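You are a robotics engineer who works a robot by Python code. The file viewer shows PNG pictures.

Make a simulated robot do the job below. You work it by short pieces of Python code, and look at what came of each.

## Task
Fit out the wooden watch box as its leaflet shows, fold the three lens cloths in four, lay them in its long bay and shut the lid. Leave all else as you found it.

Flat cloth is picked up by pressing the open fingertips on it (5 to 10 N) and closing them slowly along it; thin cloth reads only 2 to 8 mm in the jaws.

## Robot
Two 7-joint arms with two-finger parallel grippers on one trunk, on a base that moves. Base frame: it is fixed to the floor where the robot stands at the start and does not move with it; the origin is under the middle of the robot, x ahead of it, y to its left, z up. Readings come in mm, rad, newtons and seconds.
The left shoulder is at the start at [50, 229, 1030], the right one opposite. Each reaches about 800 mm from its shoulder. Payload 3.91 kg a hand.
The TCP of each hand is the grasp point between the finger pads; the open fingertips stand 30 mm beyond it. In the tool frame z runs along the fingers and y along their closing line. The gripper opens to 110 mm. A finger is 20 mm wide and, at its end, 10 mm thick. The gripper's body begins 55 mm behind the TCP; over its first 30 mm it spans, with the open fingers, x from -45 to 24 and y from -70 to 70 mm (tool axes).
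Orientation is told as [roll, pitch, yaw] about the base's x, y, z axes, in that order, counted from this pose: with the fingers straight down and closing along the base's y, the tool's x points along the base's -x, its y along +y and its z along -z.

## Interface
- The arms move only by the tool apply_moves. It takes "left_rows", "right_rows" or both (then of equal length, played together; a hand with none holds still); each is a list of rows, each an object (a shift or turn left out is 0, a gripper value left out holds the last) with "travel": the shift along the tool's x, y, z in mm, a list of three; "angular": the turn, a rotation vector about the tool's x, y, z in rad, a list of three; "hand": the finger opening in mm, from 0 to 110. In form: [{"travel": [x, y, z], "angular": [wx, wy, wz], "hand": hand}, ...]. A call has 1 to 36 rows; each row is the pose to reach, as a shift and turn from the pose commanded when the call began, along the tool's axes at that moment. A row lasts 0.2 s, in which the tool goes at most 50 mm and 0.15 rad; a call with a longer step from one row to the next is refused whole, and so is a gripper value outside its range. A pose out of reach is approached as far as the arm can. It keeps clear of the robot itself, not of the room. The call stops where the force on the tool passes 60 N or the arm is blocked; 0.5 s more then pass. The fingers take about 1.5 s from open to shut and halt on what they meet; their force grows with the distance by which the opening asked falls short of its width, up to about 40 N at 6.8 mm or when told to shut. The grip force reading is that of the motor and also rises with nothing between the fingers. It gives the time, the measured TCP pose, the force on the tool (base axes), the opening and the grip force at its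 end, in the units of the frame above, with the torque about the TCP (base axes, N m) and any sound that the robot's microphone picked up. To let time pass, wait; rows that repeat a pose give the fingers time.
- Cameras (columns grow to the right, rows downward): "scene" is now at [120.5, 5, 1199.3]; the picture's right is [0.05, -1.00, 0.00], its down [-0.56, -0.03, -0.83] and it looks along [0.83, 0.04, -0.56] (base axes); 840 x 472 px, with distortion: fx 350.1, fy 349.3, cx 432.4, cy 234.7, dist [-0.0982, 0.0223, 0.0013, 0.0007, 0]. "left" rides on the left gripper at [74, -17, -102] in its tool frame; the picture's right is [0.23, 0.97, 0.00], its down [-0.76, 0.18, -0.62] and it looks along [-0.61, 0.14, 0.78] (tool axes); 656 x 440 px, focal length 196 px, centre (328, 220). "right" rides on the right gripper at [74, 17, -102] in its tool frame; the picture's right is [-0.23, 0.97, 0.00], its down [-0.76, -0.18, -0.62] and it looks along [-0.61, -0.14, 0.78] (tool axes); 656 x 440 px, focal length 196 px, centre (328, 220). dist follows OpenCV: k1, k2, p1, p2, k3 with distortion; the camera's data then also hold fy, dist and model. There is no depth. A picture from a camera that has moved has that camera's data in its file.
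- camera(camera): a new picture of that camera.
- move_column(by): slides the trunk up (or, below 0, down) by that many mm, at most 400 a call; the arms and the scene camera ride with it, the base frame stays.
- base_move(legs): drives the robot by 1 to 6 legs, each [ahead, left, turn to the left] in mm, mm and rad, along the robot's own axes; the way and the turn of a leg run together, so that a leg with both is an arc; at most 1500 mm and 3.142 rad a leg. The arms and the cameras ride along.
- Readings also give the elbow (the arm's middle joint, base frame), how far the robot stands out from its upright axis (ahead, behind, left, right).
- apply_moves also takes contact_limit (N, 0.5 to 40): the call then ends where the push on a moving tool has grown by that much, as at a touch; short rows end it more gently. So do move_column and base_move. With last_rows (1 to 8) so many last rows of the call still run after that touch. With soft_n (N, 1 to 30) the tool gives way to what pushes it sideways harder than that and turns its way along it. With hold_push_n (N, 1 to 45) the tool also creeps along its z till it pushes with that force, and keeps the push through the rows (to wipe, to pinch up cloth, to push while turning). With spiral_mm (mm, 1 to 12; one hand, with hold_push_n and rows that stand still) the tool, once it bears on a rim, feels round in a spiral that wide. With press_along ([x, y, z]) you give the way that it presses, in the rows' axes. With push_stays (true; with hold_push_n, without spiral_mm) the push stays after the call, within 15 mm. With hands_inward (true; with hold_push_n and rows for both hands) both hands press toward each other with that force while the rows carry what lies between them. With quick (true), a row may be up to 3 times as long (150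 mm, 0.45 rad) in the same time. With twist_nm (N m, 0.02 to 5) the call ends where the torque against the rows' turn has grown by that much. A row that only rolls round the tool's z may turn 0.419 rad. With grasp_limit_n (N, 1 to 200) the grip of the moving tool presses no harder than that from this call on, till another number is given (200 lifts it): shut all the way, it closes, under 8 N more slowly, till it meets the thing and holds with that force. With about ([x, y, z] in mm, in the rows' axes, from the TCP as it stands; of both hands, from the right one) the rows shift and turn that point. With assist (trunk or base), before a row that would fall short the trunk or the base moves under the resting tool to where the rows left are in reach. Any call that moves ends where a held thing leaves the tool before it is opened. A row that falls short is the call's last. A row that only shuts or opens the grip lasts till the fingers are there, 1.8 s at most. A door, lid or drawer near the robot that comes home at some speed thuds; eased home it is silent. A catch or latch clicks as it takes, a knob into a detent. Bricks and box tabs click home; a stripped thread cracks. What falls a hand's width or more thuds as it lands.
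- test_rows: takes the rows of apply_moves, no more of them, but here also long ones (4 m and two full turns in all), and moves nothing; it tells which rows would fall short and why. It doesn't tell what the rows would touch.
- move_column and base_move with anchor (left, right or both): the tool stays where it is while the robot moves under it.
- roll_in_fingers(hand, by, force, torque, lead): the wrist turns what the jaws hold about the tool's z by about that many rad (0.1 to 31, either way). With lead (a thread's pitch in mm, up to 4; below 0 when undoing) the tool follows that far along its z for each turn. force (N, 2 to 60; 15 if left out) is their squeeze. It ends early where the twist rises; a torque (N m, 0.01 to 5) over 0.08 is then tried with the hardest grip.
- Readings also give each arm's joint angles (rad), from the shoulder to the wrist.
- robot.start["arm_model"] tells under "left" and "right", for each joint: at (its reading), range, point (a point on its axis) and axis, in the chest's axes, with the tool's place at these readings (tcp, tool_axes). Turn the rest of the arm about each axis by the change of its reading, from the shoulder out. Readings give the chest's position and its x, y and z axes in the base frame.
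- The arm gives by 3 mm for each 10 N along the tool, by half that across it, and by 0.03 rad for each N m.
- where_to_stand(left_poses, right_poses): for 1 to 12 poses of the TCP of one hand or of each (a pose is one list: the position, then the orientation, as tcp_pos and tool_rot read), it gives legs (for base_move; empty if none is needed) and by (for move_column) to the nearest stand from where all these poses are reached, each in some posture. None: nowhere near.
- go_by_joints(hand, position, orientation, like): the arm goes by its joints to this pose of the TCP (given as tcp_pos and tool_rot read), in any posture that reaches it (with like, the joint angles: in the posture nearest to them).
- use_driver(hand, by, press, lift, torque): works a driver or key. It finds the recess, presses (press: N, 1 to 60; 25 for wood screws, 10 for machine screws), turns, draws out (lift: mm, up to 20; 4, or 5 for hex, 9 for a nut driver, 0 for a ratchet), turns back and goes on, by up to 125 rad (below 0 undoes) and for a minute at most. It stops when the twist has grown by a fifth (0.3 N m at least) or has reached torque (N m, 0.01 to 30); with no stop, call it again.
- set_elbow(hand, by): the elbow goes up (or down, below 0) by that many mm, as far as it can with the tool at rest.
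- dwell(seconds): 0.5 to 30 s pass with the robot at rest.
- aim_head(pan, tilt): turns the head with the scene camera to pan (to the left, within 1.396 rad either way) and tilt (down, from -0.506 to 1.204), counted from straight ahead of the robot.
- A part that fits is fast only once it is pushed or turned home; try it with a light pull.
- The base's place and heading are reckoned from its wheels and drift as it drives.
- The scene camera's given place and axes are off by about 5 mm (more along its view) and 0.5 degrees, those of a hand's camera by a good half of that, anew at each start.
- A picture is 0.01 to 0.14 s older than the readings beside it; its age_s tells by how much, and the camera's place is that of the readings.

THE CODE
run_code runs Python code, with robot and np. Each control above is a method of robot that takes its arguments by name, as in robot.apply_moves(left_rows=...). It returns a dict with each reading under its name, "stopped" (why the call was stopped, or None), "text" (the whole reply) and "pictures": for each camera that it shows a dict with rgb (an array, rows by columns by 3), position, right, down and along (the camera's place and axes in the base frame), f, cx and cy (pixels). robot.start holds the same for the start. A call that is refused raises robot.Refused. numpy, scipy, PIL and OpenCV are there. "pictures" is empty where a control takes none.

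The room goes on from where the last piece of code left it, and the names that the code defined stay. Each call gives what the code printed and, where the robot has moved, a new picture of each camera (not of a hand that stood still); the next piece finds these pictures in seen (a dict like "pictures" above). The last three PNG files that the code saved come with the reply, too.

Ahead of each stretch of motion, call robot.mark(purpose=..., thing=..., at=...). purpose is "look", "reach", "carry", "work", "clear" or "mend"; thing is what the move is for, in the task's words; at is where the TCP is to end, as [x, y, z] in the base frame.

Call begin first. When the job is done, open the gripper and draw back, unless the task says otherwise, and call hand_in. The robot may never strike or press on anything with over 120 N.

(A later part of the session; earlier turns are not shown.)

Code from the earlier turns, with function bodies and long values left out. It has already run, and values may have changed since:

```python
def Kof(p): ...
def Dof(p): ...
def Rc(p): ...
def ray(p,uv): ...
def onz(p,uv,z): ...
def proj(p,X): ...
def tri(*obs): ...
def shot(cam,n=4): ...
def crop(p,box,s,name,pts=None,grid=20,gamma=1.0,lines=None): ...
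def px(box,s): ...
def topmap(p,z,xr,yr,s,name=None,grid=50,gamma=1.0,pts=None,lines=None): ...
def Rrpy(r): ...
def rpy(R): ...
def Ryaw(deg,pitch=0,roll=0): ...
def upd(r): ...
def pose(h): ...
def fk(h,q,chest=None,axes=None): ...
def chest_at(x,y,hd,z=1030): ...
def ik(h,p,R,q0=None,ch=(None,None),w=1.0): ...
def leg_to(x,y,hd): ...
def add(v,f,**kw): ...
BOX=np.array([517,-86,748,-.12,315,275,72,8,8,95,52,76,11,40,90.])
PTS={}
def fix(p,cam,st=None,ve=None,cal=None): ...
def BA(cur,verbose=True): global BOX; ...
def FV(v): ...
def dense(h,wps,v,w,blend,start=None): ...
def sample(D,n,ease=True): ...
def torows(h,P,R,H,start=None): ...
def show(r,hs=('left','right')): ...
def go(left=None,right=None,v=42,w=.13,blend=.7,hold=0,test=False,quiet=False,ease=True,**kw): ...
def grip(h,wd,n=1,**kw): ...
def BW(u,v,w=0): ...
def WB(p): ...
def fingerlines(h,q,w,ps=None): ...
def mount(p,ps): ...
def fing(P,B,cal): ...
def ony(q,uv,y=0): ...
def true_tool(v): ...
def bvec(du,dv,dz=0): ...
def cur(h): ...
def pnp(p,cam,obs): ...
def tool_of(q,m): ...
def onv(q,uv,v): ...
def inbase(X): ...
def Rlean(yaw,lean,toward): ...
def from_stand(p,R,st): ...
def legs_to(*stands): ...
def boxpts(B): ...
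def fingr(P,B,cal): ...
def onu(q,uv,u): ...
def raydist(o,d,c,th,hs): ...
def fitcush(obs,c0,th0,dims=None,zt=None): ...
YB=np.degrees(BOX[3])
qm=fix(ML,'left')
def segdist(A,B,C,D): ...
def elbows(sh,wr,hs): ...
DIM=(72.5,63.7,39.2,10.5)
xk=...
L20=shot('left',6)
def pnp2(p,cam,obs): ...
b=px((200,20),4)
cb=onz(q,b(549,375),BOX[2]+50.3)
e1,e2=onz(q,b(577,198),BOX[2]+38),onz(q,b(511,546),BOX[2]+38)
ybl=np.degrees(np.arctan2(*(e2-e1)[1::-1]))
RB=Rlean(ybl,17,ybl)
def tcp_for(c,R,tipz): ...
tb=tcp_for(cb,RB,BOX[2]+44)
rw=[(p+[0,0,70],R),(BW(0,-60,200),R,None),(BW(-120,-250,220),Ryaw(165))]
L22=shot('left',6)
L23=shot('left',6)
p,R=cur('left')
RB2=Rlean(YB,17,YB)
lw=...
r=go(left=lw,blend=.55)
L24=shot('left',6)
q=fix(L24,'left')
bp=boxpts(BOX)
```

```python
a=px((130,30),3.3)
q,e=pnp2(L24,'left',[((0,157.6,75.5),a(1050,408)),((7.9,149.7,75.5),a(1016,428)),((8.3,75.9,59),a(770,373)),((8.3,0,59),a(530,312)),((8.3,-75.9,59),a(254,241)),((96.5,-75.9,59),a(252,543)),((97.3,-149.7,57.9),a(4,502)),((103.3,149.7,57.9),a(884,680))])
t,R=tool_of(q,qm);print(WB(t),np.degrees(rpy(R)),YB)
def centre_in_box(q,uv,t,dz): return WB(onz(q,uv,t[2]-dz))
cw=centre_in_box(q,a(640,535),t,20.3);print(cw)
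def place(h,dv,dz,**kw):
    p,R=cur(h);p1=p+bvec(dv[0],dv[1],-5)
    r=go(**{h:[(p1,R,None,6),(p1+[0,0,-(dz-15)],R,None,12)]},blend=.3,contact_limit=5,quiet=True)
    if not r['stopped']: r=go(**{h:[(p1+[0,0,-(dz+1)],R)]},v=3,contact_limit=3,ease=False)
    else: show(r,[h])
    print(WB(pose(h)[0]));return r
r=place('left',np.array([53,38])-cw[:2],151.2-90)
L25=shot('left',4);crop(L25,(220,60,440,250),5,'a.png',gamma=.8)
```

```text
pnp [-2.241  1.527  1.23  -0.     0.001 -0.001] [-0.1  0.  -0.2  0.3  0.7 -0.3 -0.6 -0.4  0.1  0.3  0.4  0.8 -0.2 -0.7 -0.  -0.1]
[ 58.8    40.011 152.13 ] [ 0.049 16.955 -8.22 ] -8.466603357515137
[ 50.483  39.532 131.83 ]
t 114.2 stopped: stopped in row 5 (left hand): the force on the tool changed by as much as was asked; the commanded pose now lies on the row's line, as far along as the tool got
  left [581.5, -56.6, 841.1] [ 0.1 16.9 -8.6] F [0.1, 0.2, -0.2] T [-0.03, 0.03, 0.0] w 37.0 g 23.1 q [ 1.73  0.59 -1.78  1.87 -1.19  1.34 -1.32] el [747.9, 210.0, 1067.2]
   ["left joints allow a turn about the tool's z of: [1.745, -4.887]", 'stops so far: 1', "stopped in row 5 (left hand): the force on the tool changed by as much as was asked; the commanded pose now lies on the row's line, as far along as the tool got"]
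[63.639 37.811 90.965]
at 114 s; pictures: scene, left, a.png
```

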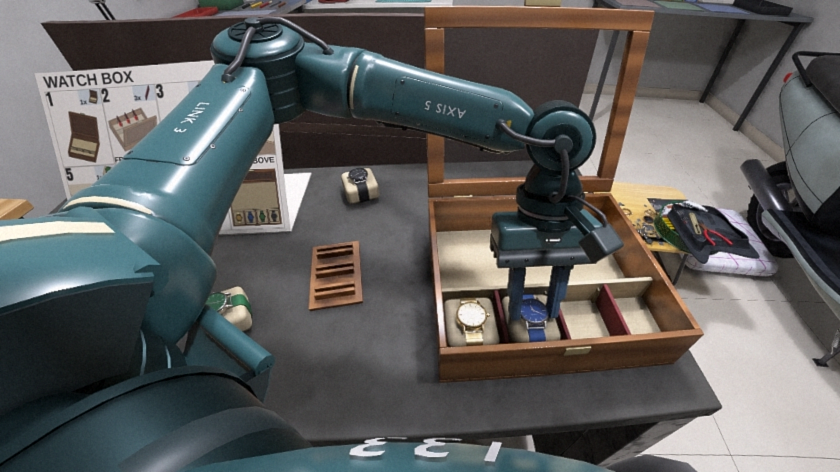

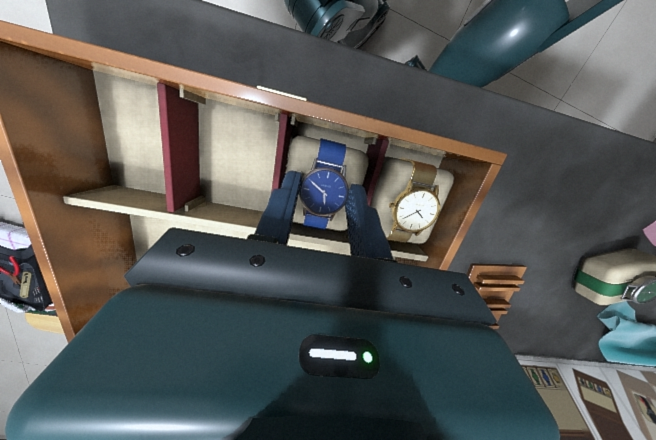

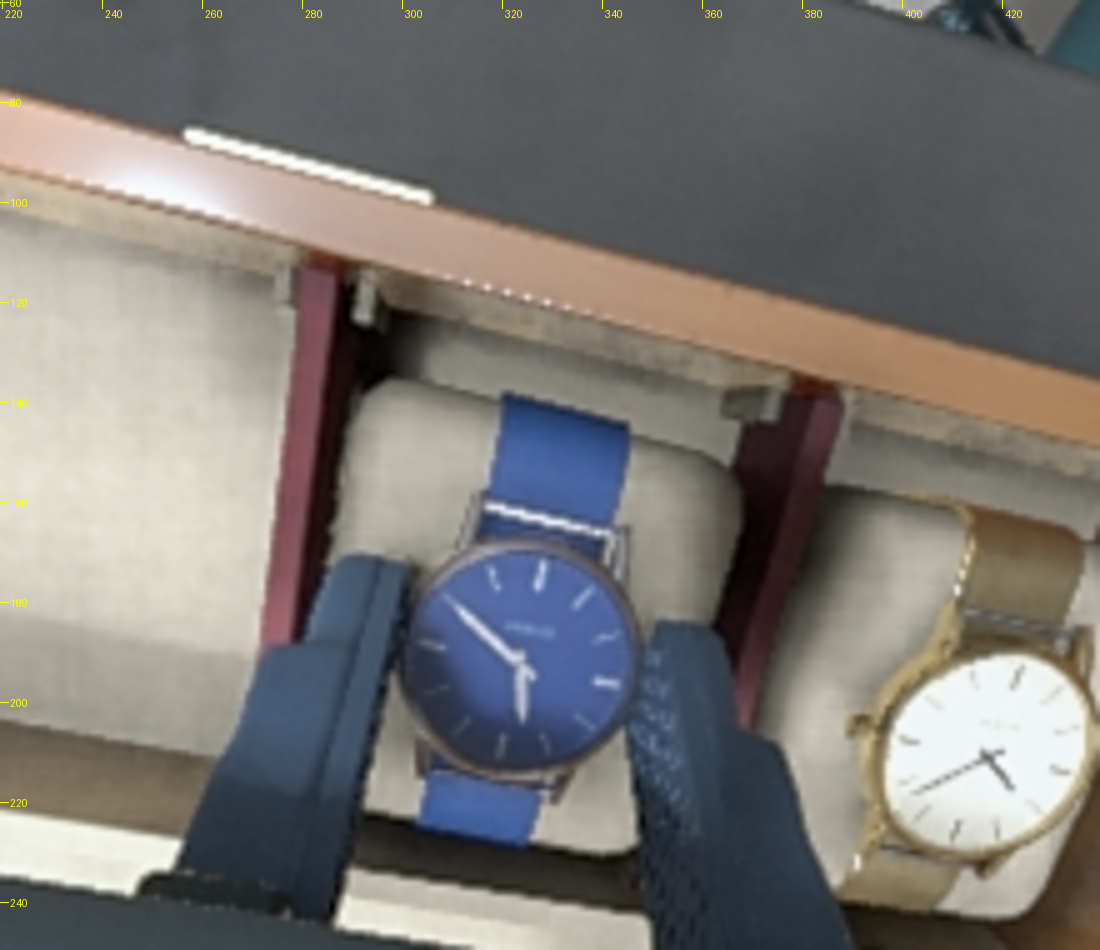

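```python
crop(L24,(515,220,615,295),10,'b.png',gamma=.8)
robot.mark(purpose='clear',thing='blue watch',at=[float(x) for x in BW(70,40,150)])
r=grip('left',45)
p,R=cur('left');g=PTS['grn'];RGr=Ryaw(107)
robot.mark(purpose='reach',thing='green watch',at=[float(g[0]),float(g[1]),820])
lw=[(p+bvec(6,0,55),R,46),(BW(90,250,175),Rlean(50,8,50),50),([g[0],g[1]-25,BOX[2]+140],Ryaw(100),52),([g[0],g[1],BOX[2]+100],RGr,52,20)]
r=go(left=lw,blend=.55)
L26=shot('left',6);q=fix(L26,'left');crop(L26,(240,90,420,250),6,'a.png',gamma=.8,pts=proj(q,[g]))
```

```text
t 114.7 stopped: None
  left [581.4, -56.6, 841.1] [ 0.1 16.9 -8.6] F [0.2, 0.0, 0.0] T [0.01, 0.03, 0.0] w 44.9 g 0.0 q [ 1.73  0.59 -1.78  1.87 -1.19  1.34 -1.32] el [747.9, 210.0, 1067.2]
   ["left joints allow a turn about the tool's z of: [1.745, -4.887]", 'stops so far: 1']
t 119.2 stopped: None
  left [680.5, 357.2, 849.0] [  0.3   0.1 107. ] F [0.0, -0.7, -1.1] T [0.15, 0.0, 0.0] w 51.9 g 0.0 q [ 1.64  2.26 -1.56  2.44 -1.55  1.65 -0.33] el [490.1, 587.8, 1015.9]
   ["left joints allow a turn about the tool's z of: [2.618, -3.316]", 'stops so far: 1']
at 119 s; pictures: scene, left, b.png, a.png
```

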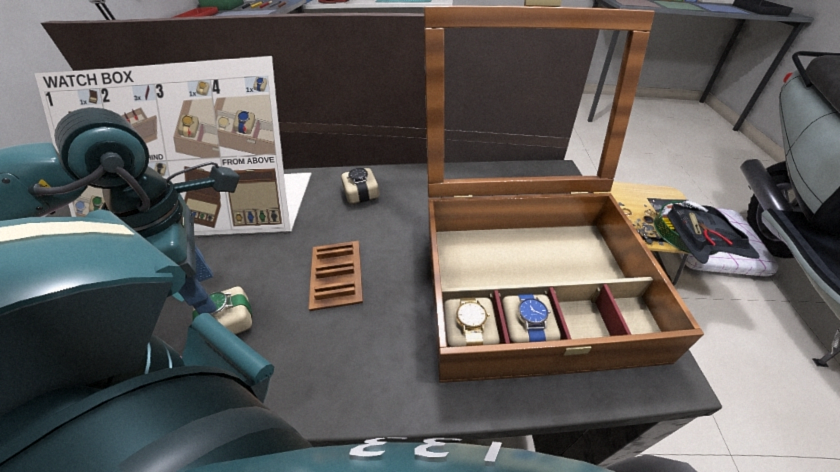

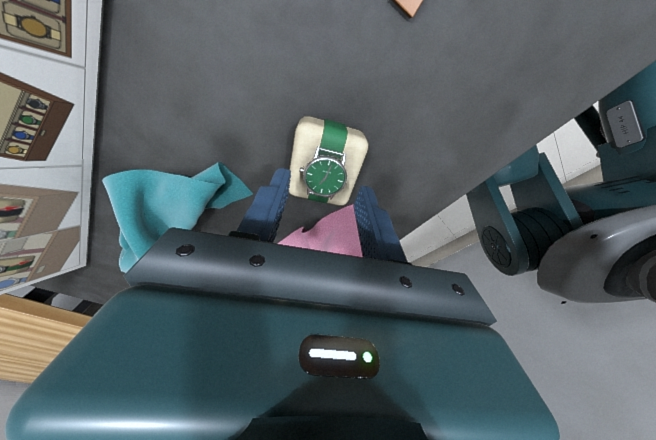

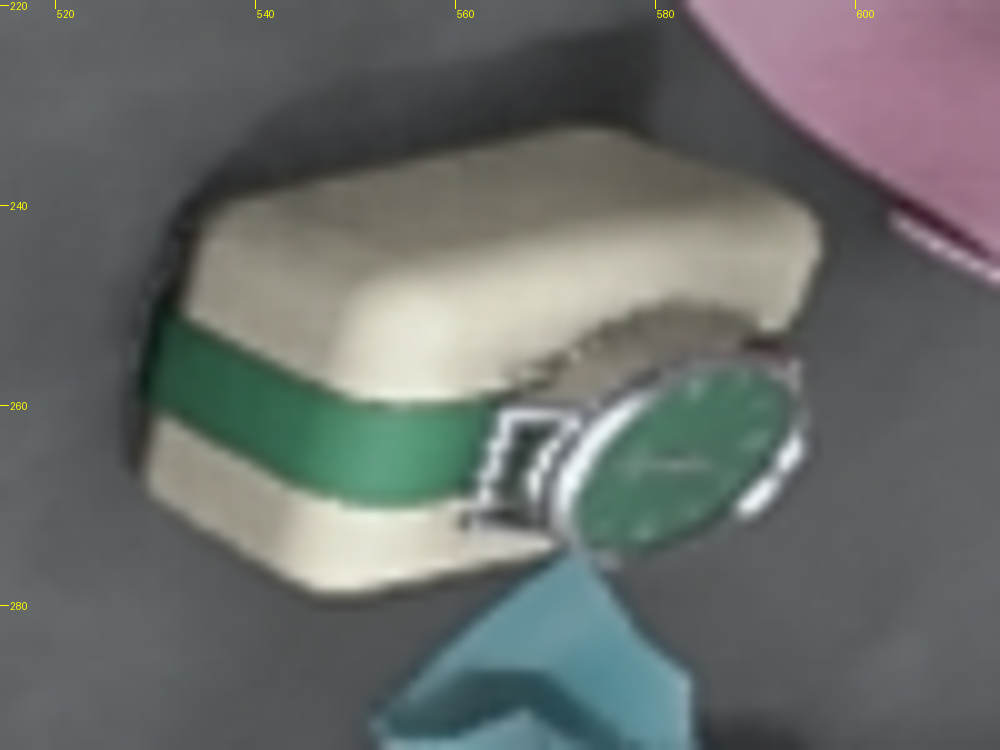

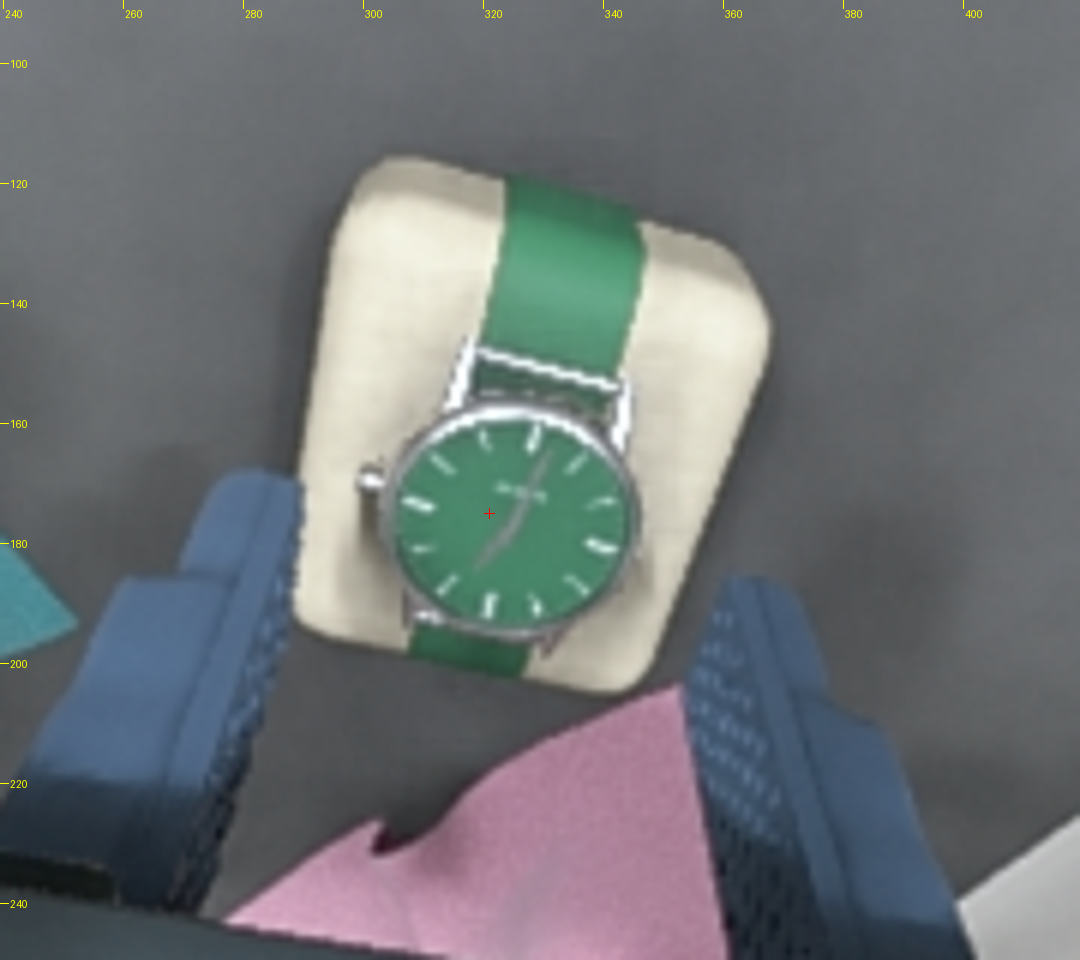

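```python
a=px((240,90),6);q=fix(L26,'left')
cg=onz(q,a(511,521),BOX[2]+49)
xg=fitcush([(q,[a(*p) for p in[(400,155),(345,205),(320,340),(300,480),(293,605),(330,638),(600,691),(648,670),(700,520),(771,330),(735,255),(690,232),(470,168)]])],cg,np.radians(107),DIM);print(cg)
ygr=np.degrees(xg[2]);RGr=Ryaw(ygr)
def pick_watch(c,R):
    p,_=cur('left');e=p-pose('left')[0];t=np.array([c[0],c[1],BOX[2]+82])+[e[0],e[1],0]
    go(left=[(t,R,48)],v=10,quiet=True)
    r=go(left=[(t-[0,0,18],R,48)],v=3,contact_limit=2.5,blend=0,ease=False,quiet=True);print(r['stopped'],WB(pose('left')[0]))
    p,R=cur('left');go(left=[(p+[0,0,.4],R)],quiet=True)
    return grip('left',0,grasp_limit_n=25)
r=pick_watch(cg,RGr)
L27=shot('left',4);crop(L27,(240,90,420,250),5,'a.png',gamma=.8)
```

```text
cush [679.122 356.56    1.847] 105.83675464165084 [-0.3  0.1 -0.4 -0.3 -0.5 -0.7 -1.1  0.  -0.9  0.1 -0.4 -0.7 -0.4]
[679.601 355.535 799.135]
stopped in row 6 (left hand): the force on the tool changed by as much as was asked; the commanded pose now lies on the row's line, as far along as the tool got [100.761 459.472  69.165]
t 123.1 stopped: None
  left [680.2, 355.0, 819.3] [  0.1   0.1 105.9] F [0.1, 0.0, -0.1] T [0.0, -0.01, -0.01] w 37.0 g 23.3 q [ 1.63  2.26 -1.69  2.45 -1.65  1.55 -0.34] el [489.9, 588.1, 1017.2]
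   ["left joints allow a turn about the tool's z of: [2.618, -3.316]", 'stops so far: 1']
at 123 s; pictures: scene, left, a.png
```

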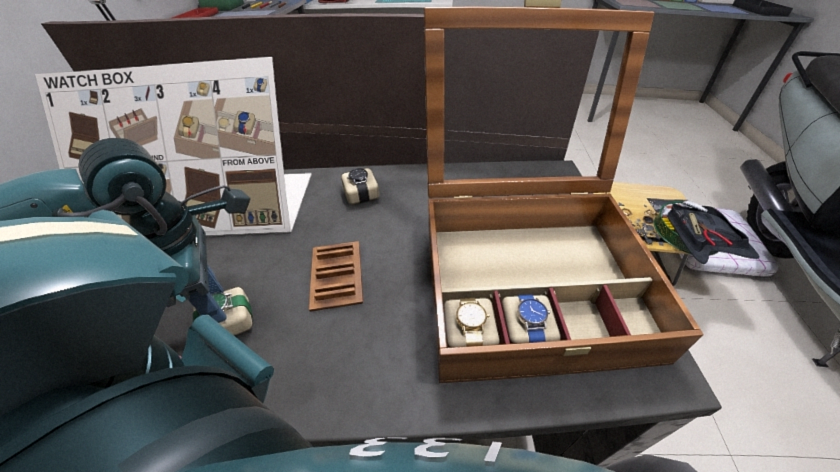

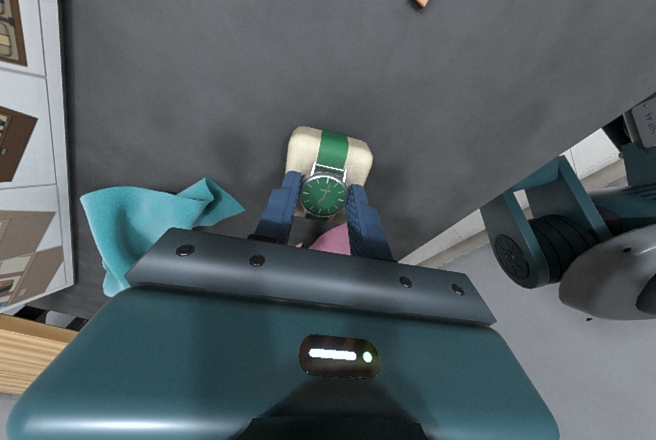

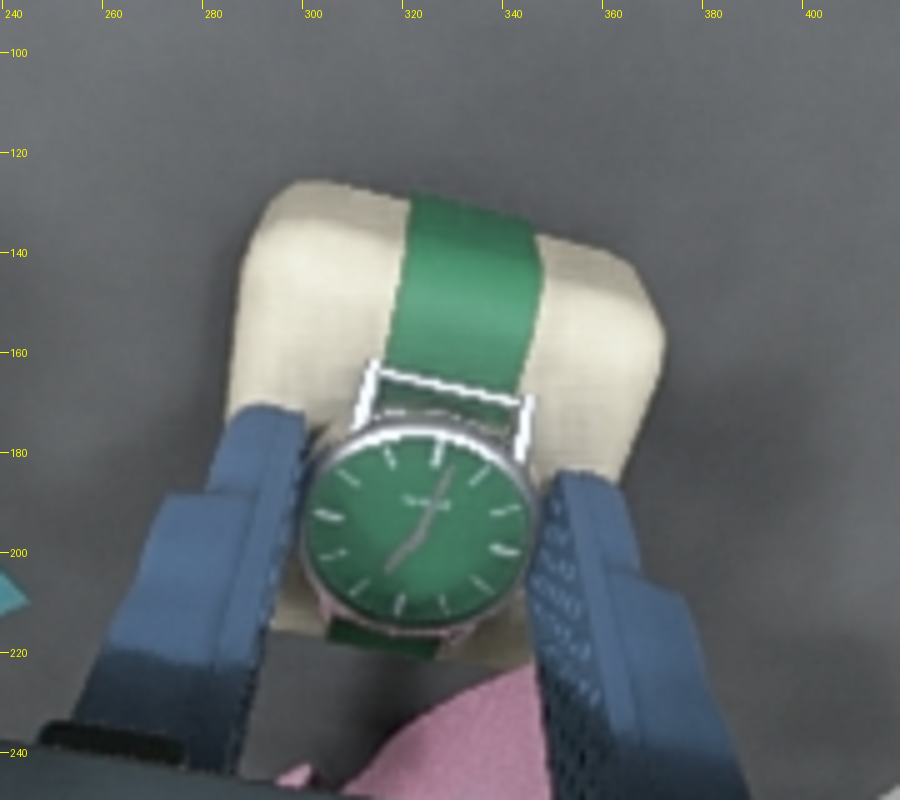

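```python
robot.mark(purpose='carry',thing='green watch',at=[float(x) for x in BW(55,-38,89)])
p,R=cur('left');R2=Ryaw(YB)
lw=[(p+bvec(4,-6,30),R,None,15),(BW(110,330,165),Ryaw(80)),(BW(65,10,172),Ryaw(YB+8)),(BW(55.3,-38.3,166),R2,None,20),(BW(55.3,-38.3,150),R2,None,12)]
r=go(left=lw,blend=.55)
L28=shot('left',6);q=fix(L28,'left');bp=boxpts(BOX)
crop(L28,(130,30,530,280),3.3,'a.png',gamma=.8,pts=proj(q,[bp[k] for k in('FLt','iFLt','wLf','wRf','FRt','iFRt')]+[BW(u,v,59) for u in(8.3,96.5) for v in(75.9,0,-75.9)]))
print(WB(pose('left')[0]))
```

```text
t 127.9 stopped: None
  left [562.8, -131.2, 900.6] [ 0.1 -0.3 -8.4] F [0.0, 0.9, 0.6] T [-0.16, 0.01, -0.01] w 37.0 g 23.0 q [ 1.64  0.29 -1.46  1.7  -1.49  1.7  -1.11] el [715.0, 124.2, 1052.9]
   ["left joints allow a turn about the tool's z of: [1.745, -4.712]", 'stops so far: 1']
[ 56.127 -38.729 150.465]
at 128 s; pictures: scene, left, a.png
```

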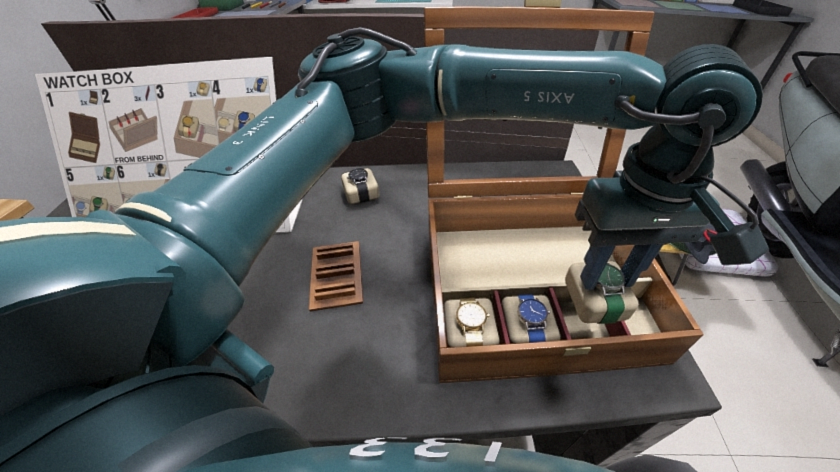

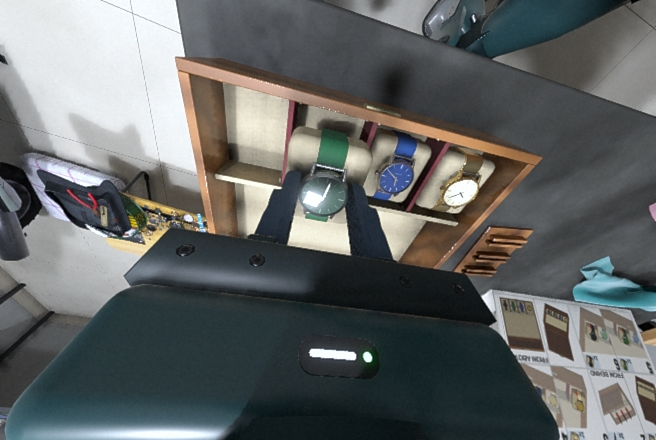

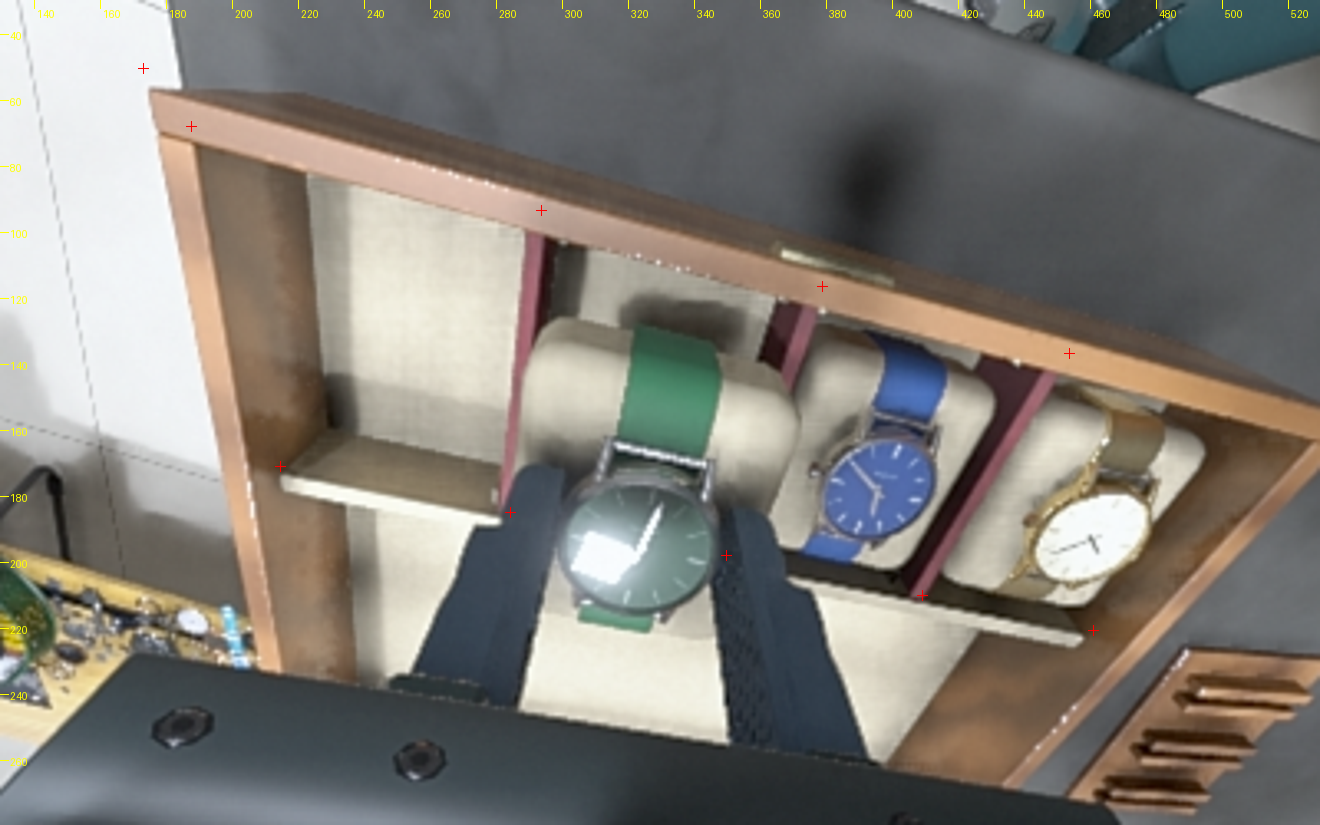

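```python
a=px((130,30),3.3)
q,e=pnp2(L28,'left',[((0,-157.6,75.5),a(149,89)),((7.9,-149.7,75.5),a(193,142)),((96.5,75.9,59),a(917,596)),((97.3,-149.7,57.9),a(281,475)),((103.3,-149.7,57.9),a(283,491)),((103.3,149.7,57.9),a(1074,645)),((0,157.6,75.5),(543.5,157.2))])
t,R=tool_of(q,qm);print(WB(t),np.degrees(rpy(R)),YB)
cw=centre_in_box(q,a(637,542),t,20.0);print(cw)
r=place('left',np.array([53,-38])-cw[:2],150.5-89)
L29=shot('left',4);crop(L29,(220,60,440,250),5,'a.png',gamma=.8)
```

```text
pnp [-3.578  0.77   0.563  0.    -0.003 -0.   ] [-0.7 -0.5  0.5  0.4 -0.1  1.2  0.2 -0.3  0.3 -0.2  0.9  0.2 -0.7 -0.6]
[ 53.158 -38.449 151.027] [ 0.174 -0.5   -8.428] -8.466603357515137
[ 52.105 -39.317 131.027]
t 130.4 stopped: stopped in row 5 (left hand): the force on the tool changed by as much as was asked; the commanded pose now lies on the row's line, as far along as the tool got
  left [563.3, -129.7, 862.5] [ 0.2 -0.4 -8.4] F [0.2, 0.3, -1.0] T [-0.04, 0.02, 0.0] w 37.0 g 23.1 q [ 1.58  0.3  -1.51  1.73 -1.56  1.64 -1.11] el [718.1, 126.9, 1032.9]
   ["left joints allow a turn about the tool's z of: [1.745, -4.014]", 'stops so far: 1', "stopped in row 5 (left hand): the force on the tool changed by as much as was asked; the commanded pose now lies on the row's line, as far along as the tool got"]
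[ 56.4   -37.172 112.365]
at 130 s; pictures: scene, left, a.png
```

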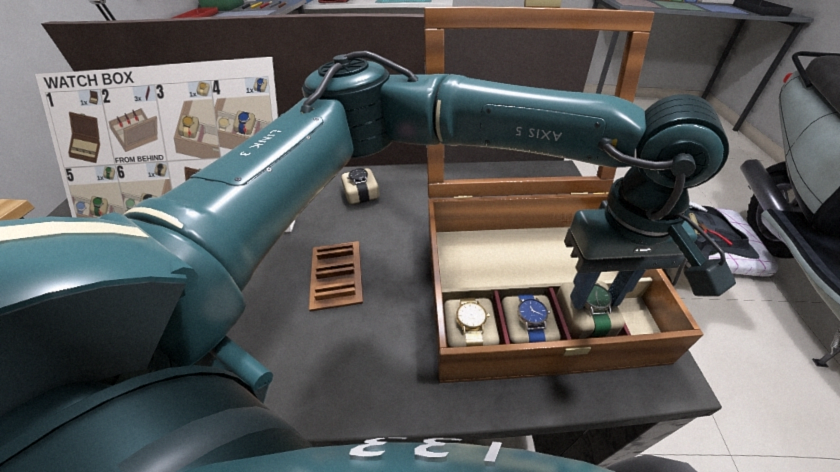

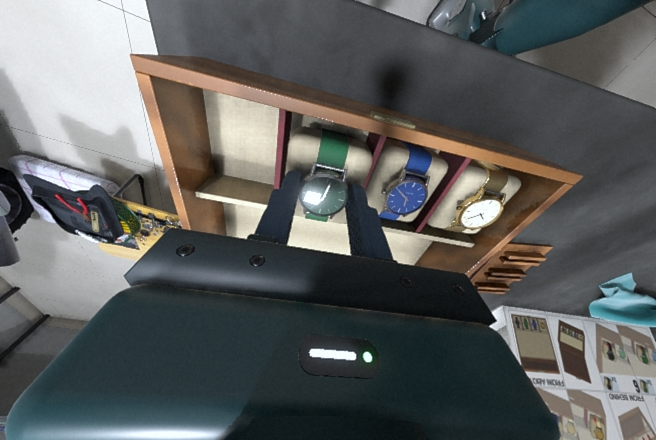

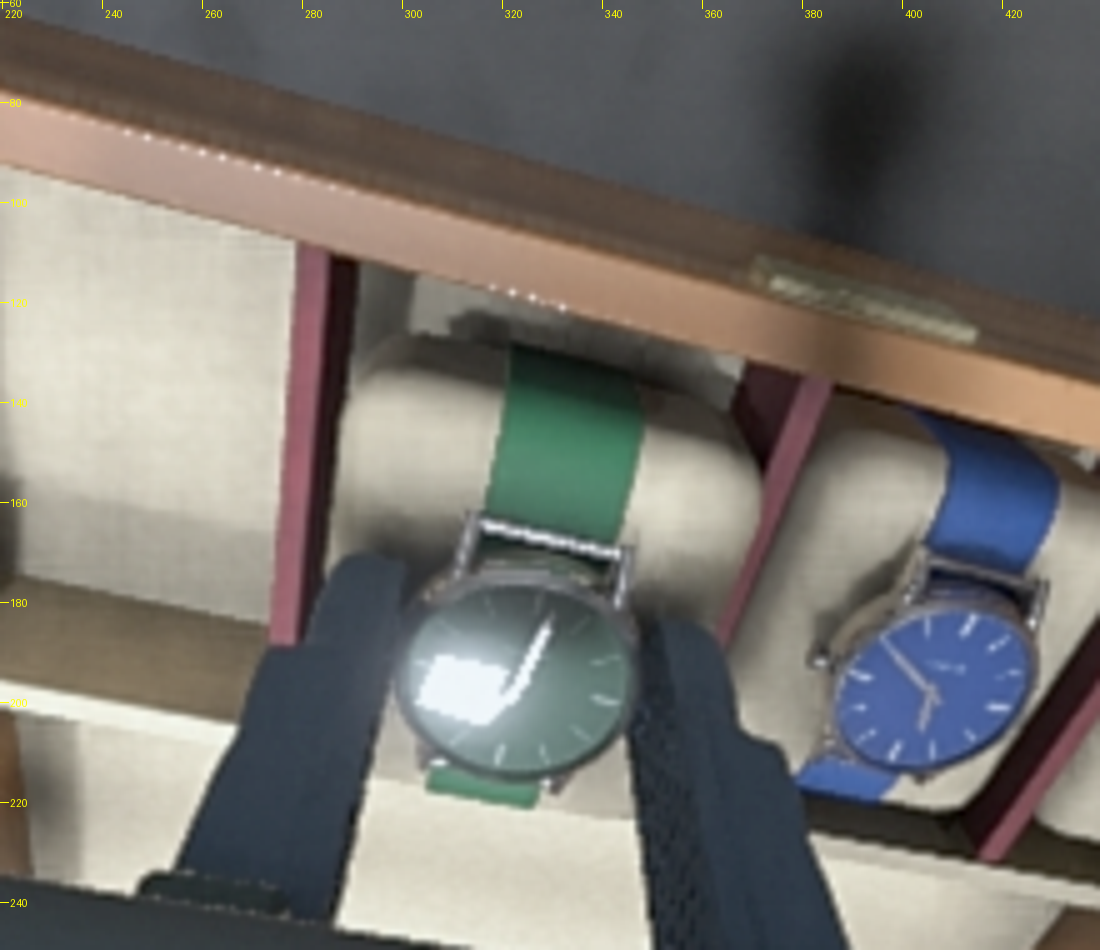

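```python
L29=shot('left',8)
crop(L29,(120,40,600,270),2.8,'a.png',gamma=.8)
S29=shot('scene',8);crop(S29,(430,260,680,370),5,'b.png',gamma=.7)
crop(L25,(260,100,400,240),8,'c.png',gamma=.55)
```

```text
at 130 s; pictures: a.png, b.png, c.png
```

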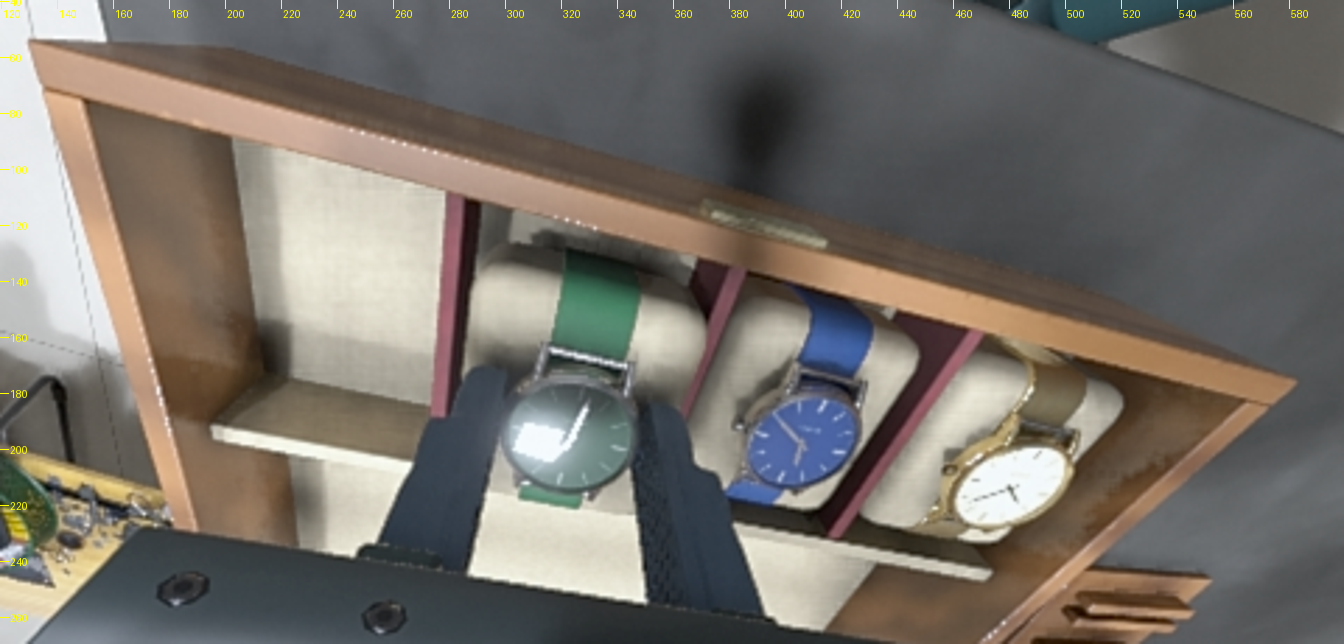

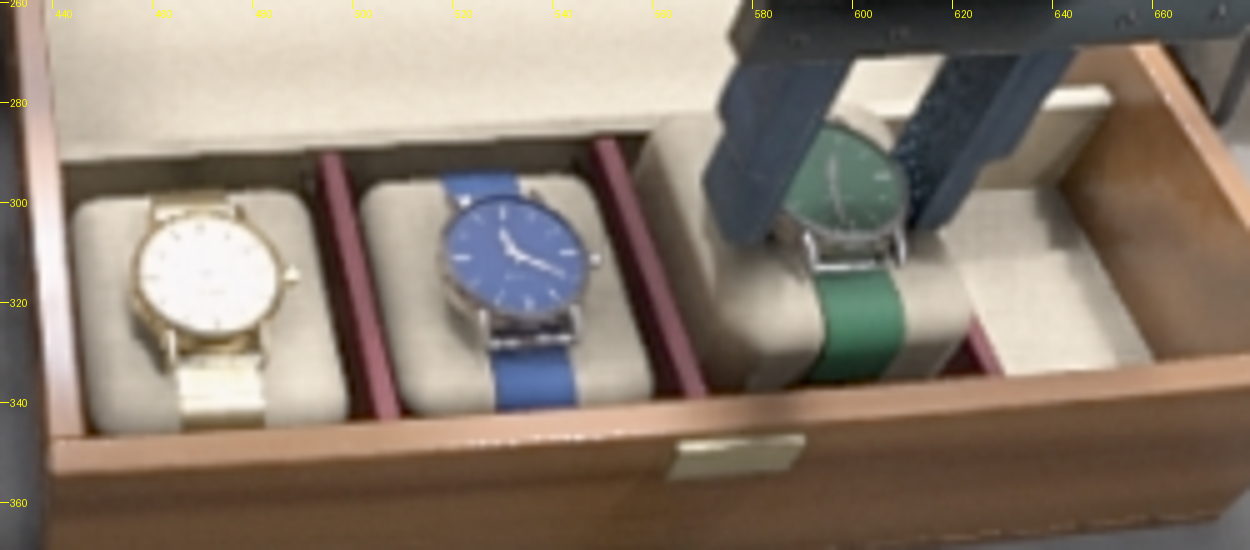

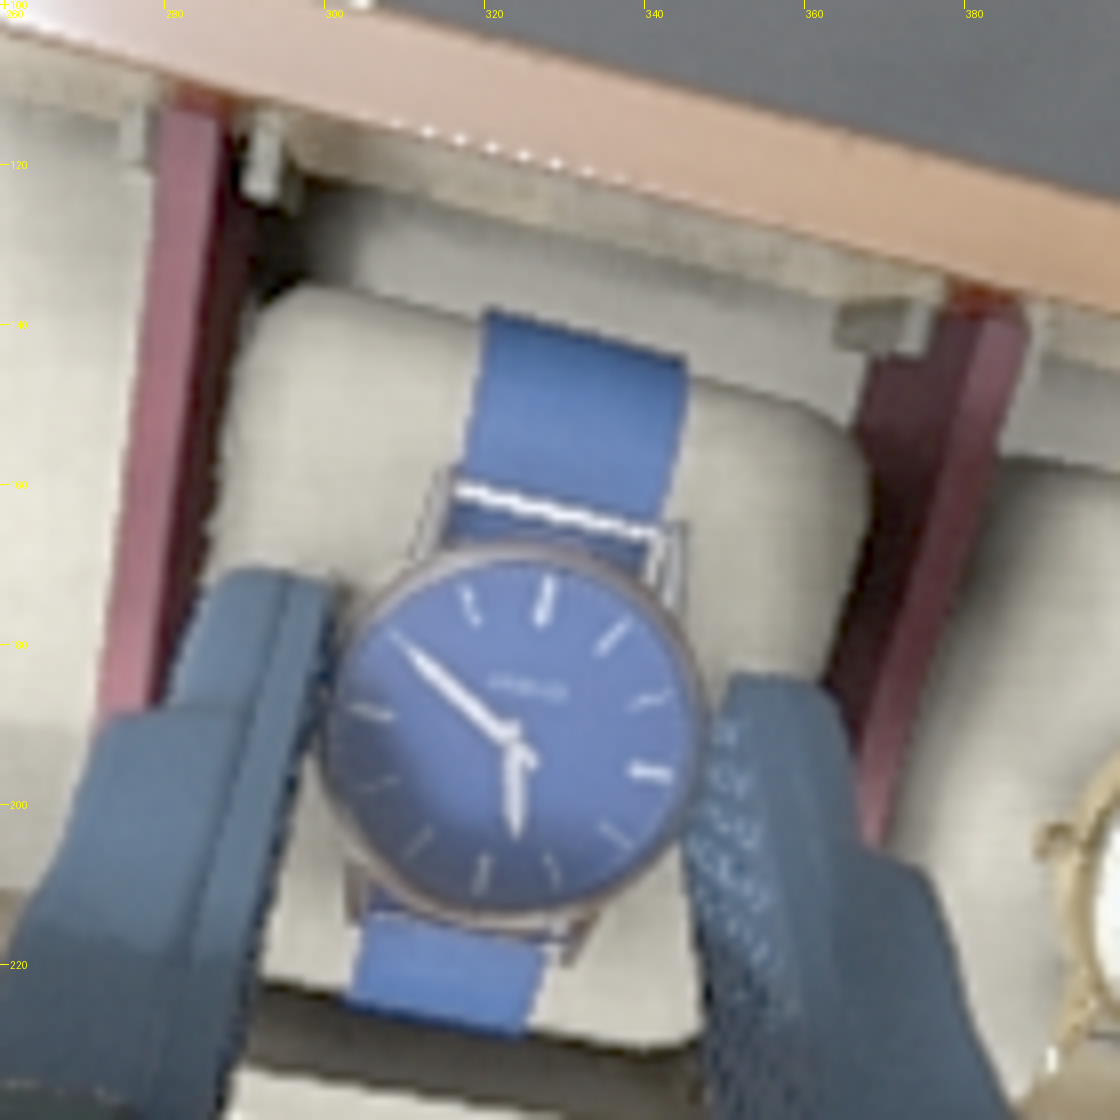

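```python
a=px((120,40),2.8)
q,e=pnp2(L29,'left',[((0,-157.6,75.5),a(28,40)),((7.9,-149.7,75.5),a(83,98)),((96.5,75.9,59),a(830,536)),((97.3,-149.7,57.9),a(211,426)),((103.3,-149.7,57.9),a(215,442)),((103.3,149.7,57.9),a(984,579)),((0,157.6,75.5),a(1298,381)),((7.9,149.7,75.5),a(1247,401))])
t,R=tool_of(q,qm);print(WB(t),np.degrees(rpy(R)),YB)
cw=centre_in_box(q,a(569,433),t,20.0);print(cw)
for uv in[(447,192),(465,196),(431,415),(447,417),(735,266),(748,270),(686,418)]:print(WB(onz(q,a(*uv),BOX[2]+59.3)))
q27=fix(L27,'left');b=px((240,90),5);p27=np.array([680.2,355.0,819.3])
x=fitcush([(q27,[b(*p) for p in[(305,180),(255,225),(240,280),(230,400),(290,630),(520,665),(640,430),(666,345),(635,270),(590,245),(390,190)]])],cg,np.radians(106),None)
print(Ryaw(105.9).T@(np.array([x[0],x[1],819.3])-p27))
print(WB(onz(q,a(800,440),BOX[2]+69)),WB(onz(q,a(1013,487),BOX[2]+67)))
```

```text
pnp [-3.998  0.461  0.774  0.    -0.002  0.001] [-0.6 -0.2  0.5  0.8  1.1  1.3 -0.  -0.6 -0.2 -0.9  0.2  0.2 -0.4 -0.2 -0.1 -0.5]
[ 53.104 -37.175 112.912] [ 0.188 -0.477 -8.317] -8.466603357515137
[ 52.345 -37.838  92.912]
[ 10.993 -78.799  59.3  ]
[ 10.849 -74.324  59.3  ]
[ 76.252 -78.974  59.3  ]
[ 75.813 -73.882  59.3  ]
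[10.922 -1.49  59.3  ]
[11.078  2.369 59.3  ]
[58.437  1.731 59.3  ]
cush [678.536 356.62    1.834  74.199  65.601  35.583  11.92 ] 105.05200234508229 [ 0.   0.4  0.1 -0.5  0.  -0.   0.2 -0.1 -0.2 -0.1  0.2]
[-2.014  1.157  0.   ]
[52.727 35.992 69.   ] [ 54.384 116.607  67.   ]
at 130 s; pictures: none, as the robot has not moved
```

```python
p,R=cur('left');p1=p+bvec(-1.6,-1.2,0)
r=go(left=[(p1,R),(p1+[0,0,-27],R)],v=3.5,contact_limit=4,blend=0,ease=False)
print(WB(pose('left')[0]))
L30=shot('left',4);crop(L30,(220,60,440,250),5,'a.png',gamma=.8)
```

```text
t 132.8 stopped: stopped in row 9 (left hand): the force on the tool changed by as much as was asked; the commanded pose now lies on the row's line, as far along as the tool got
  left [561.8, -130.3, 839.2] [ 0.2 -0.3 -8.4] F [0.1, -0.3, 0.7] T [0.05, 0.03, 0.0] w 37.0 g 23.1 q [ 1.54  0.3  -1.54  1.73 -1.6   1.61 -1.1 ] el [717.0, 126.0, 1021.0]
   ["left joints allow a turn about the tool's z of: [1.745, -4.014]", 'stops so far: 1', "stopped in row 9 (left hand): the force on the tool changed by as much as was asked; the commanded pose now lies on the row's line, as far along as the tool got"]
[ 55.005 -37.986  89.065]
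at 133 s; pictures: scene, left, a.png
```

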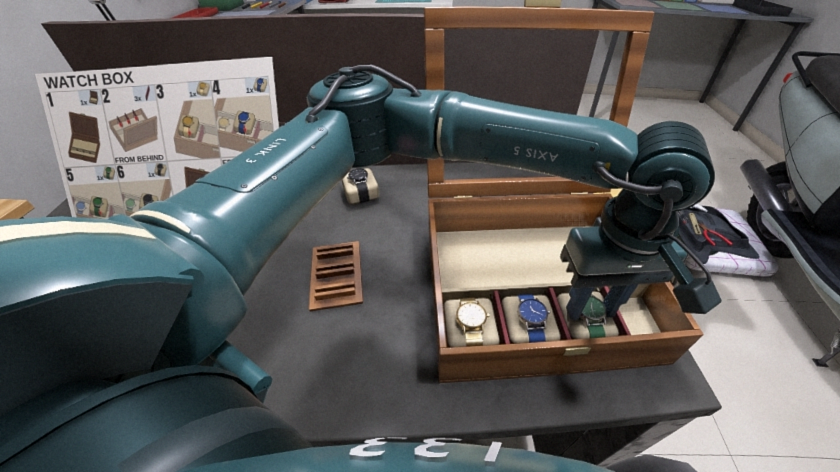

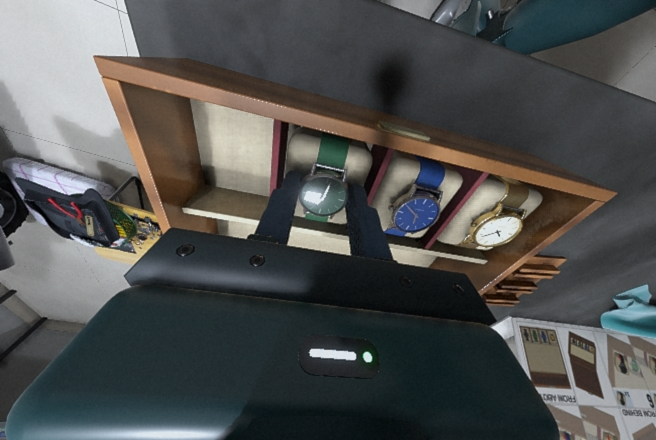

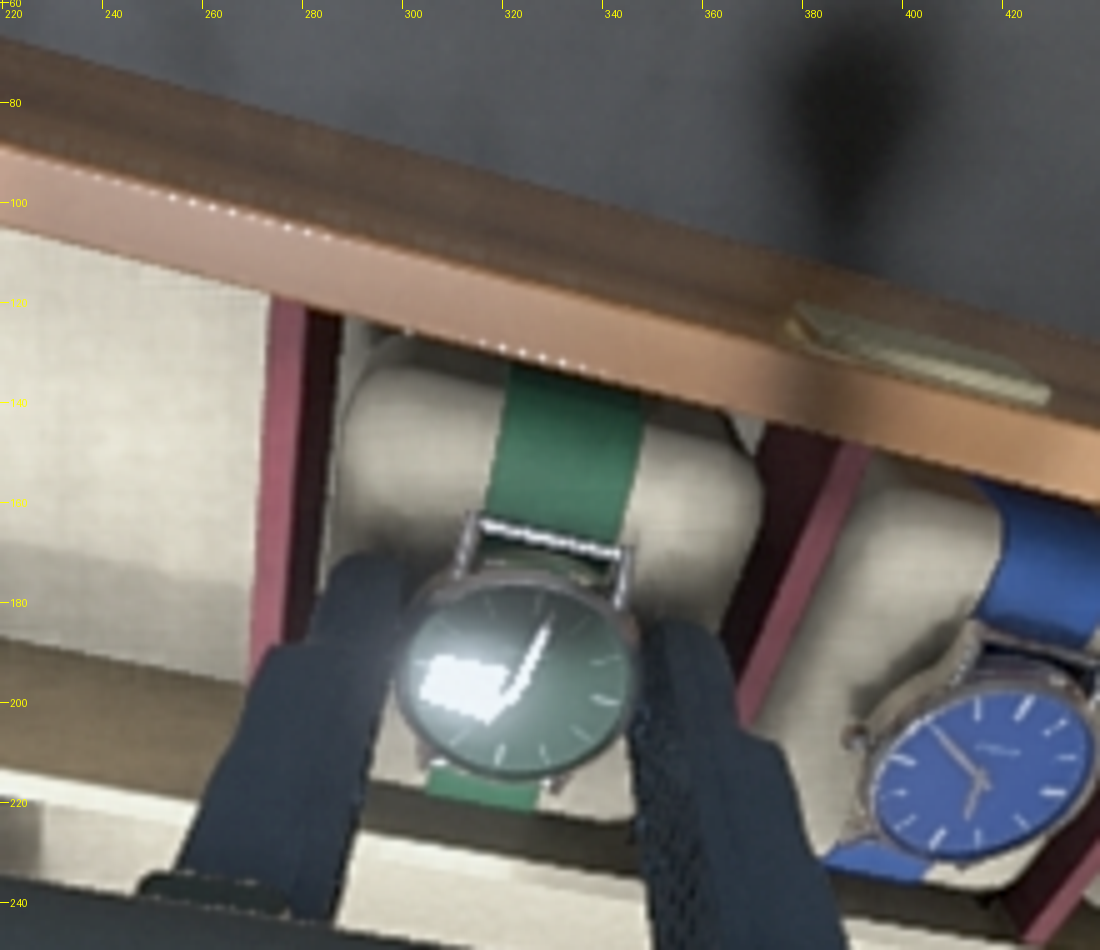

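```python
robot.mark(purpose='clear',thing='green watch',at=[float(x) for x in BW(55,-38,150)])
r=grip('left',45)
p,R=cur('left');ck=np.array([xk[0],xk[1],BOX[2]+49]);RK=Ryaw(np.degrees(xk[2]))
robot.mark(purpose='reach',thing='black watch',at=[float(ck[0]),float(ck[1]),820])
lw=[(p+bvec(0,0,55),R,46),(BW(130,250,160),Ryaw(0),50),(BW(340,285,135),RK,52),([ck[0],ck[1],BOX[2]+100],RK,52,20)]
r=go(left=lw,blend=.6)
L31=shot('left',6);q=fix(L31,'left');crop(L31,(240,90,420,250),6,'a.png',gamma=.8,pts=proj(q,[ck]))
```

```text
t 133.4 stopped: None
  left [561.7, -130.1, 839.2] [-0.3 -0.3 -8.4] F [0.2, -0.4, 0.4] T [0.07, 0.0, -0.01] w 44.9 g 0.3 q [ 1.54  0.31 -1.53  1.74 -1.61  1.6  -1.1 ] el [718.0, 126.9, 1021.2]
   ["left joints allow a turn about the tool's z of: [1.745, -4.014]", 'stops so far: 1']
t 137.7 stopped: None
  left [948.9, 143.5, 849.5] [0.3 0.2 9. ] F [-0.3, -0.3, -0.2] T [0.05, -0.05, 0.0] w 51.7 g 0.0 q [ 1.51  1.09 -1.44  1.24 -1.62  1.64 -2.09] el [747.1, 364.0, 1023.0]
   ["left joints allow a turn about the tool's z of: [0.873, -5.061]", 'stops so far: 1']
at 138 s; pictures: scene, left, a.png
```

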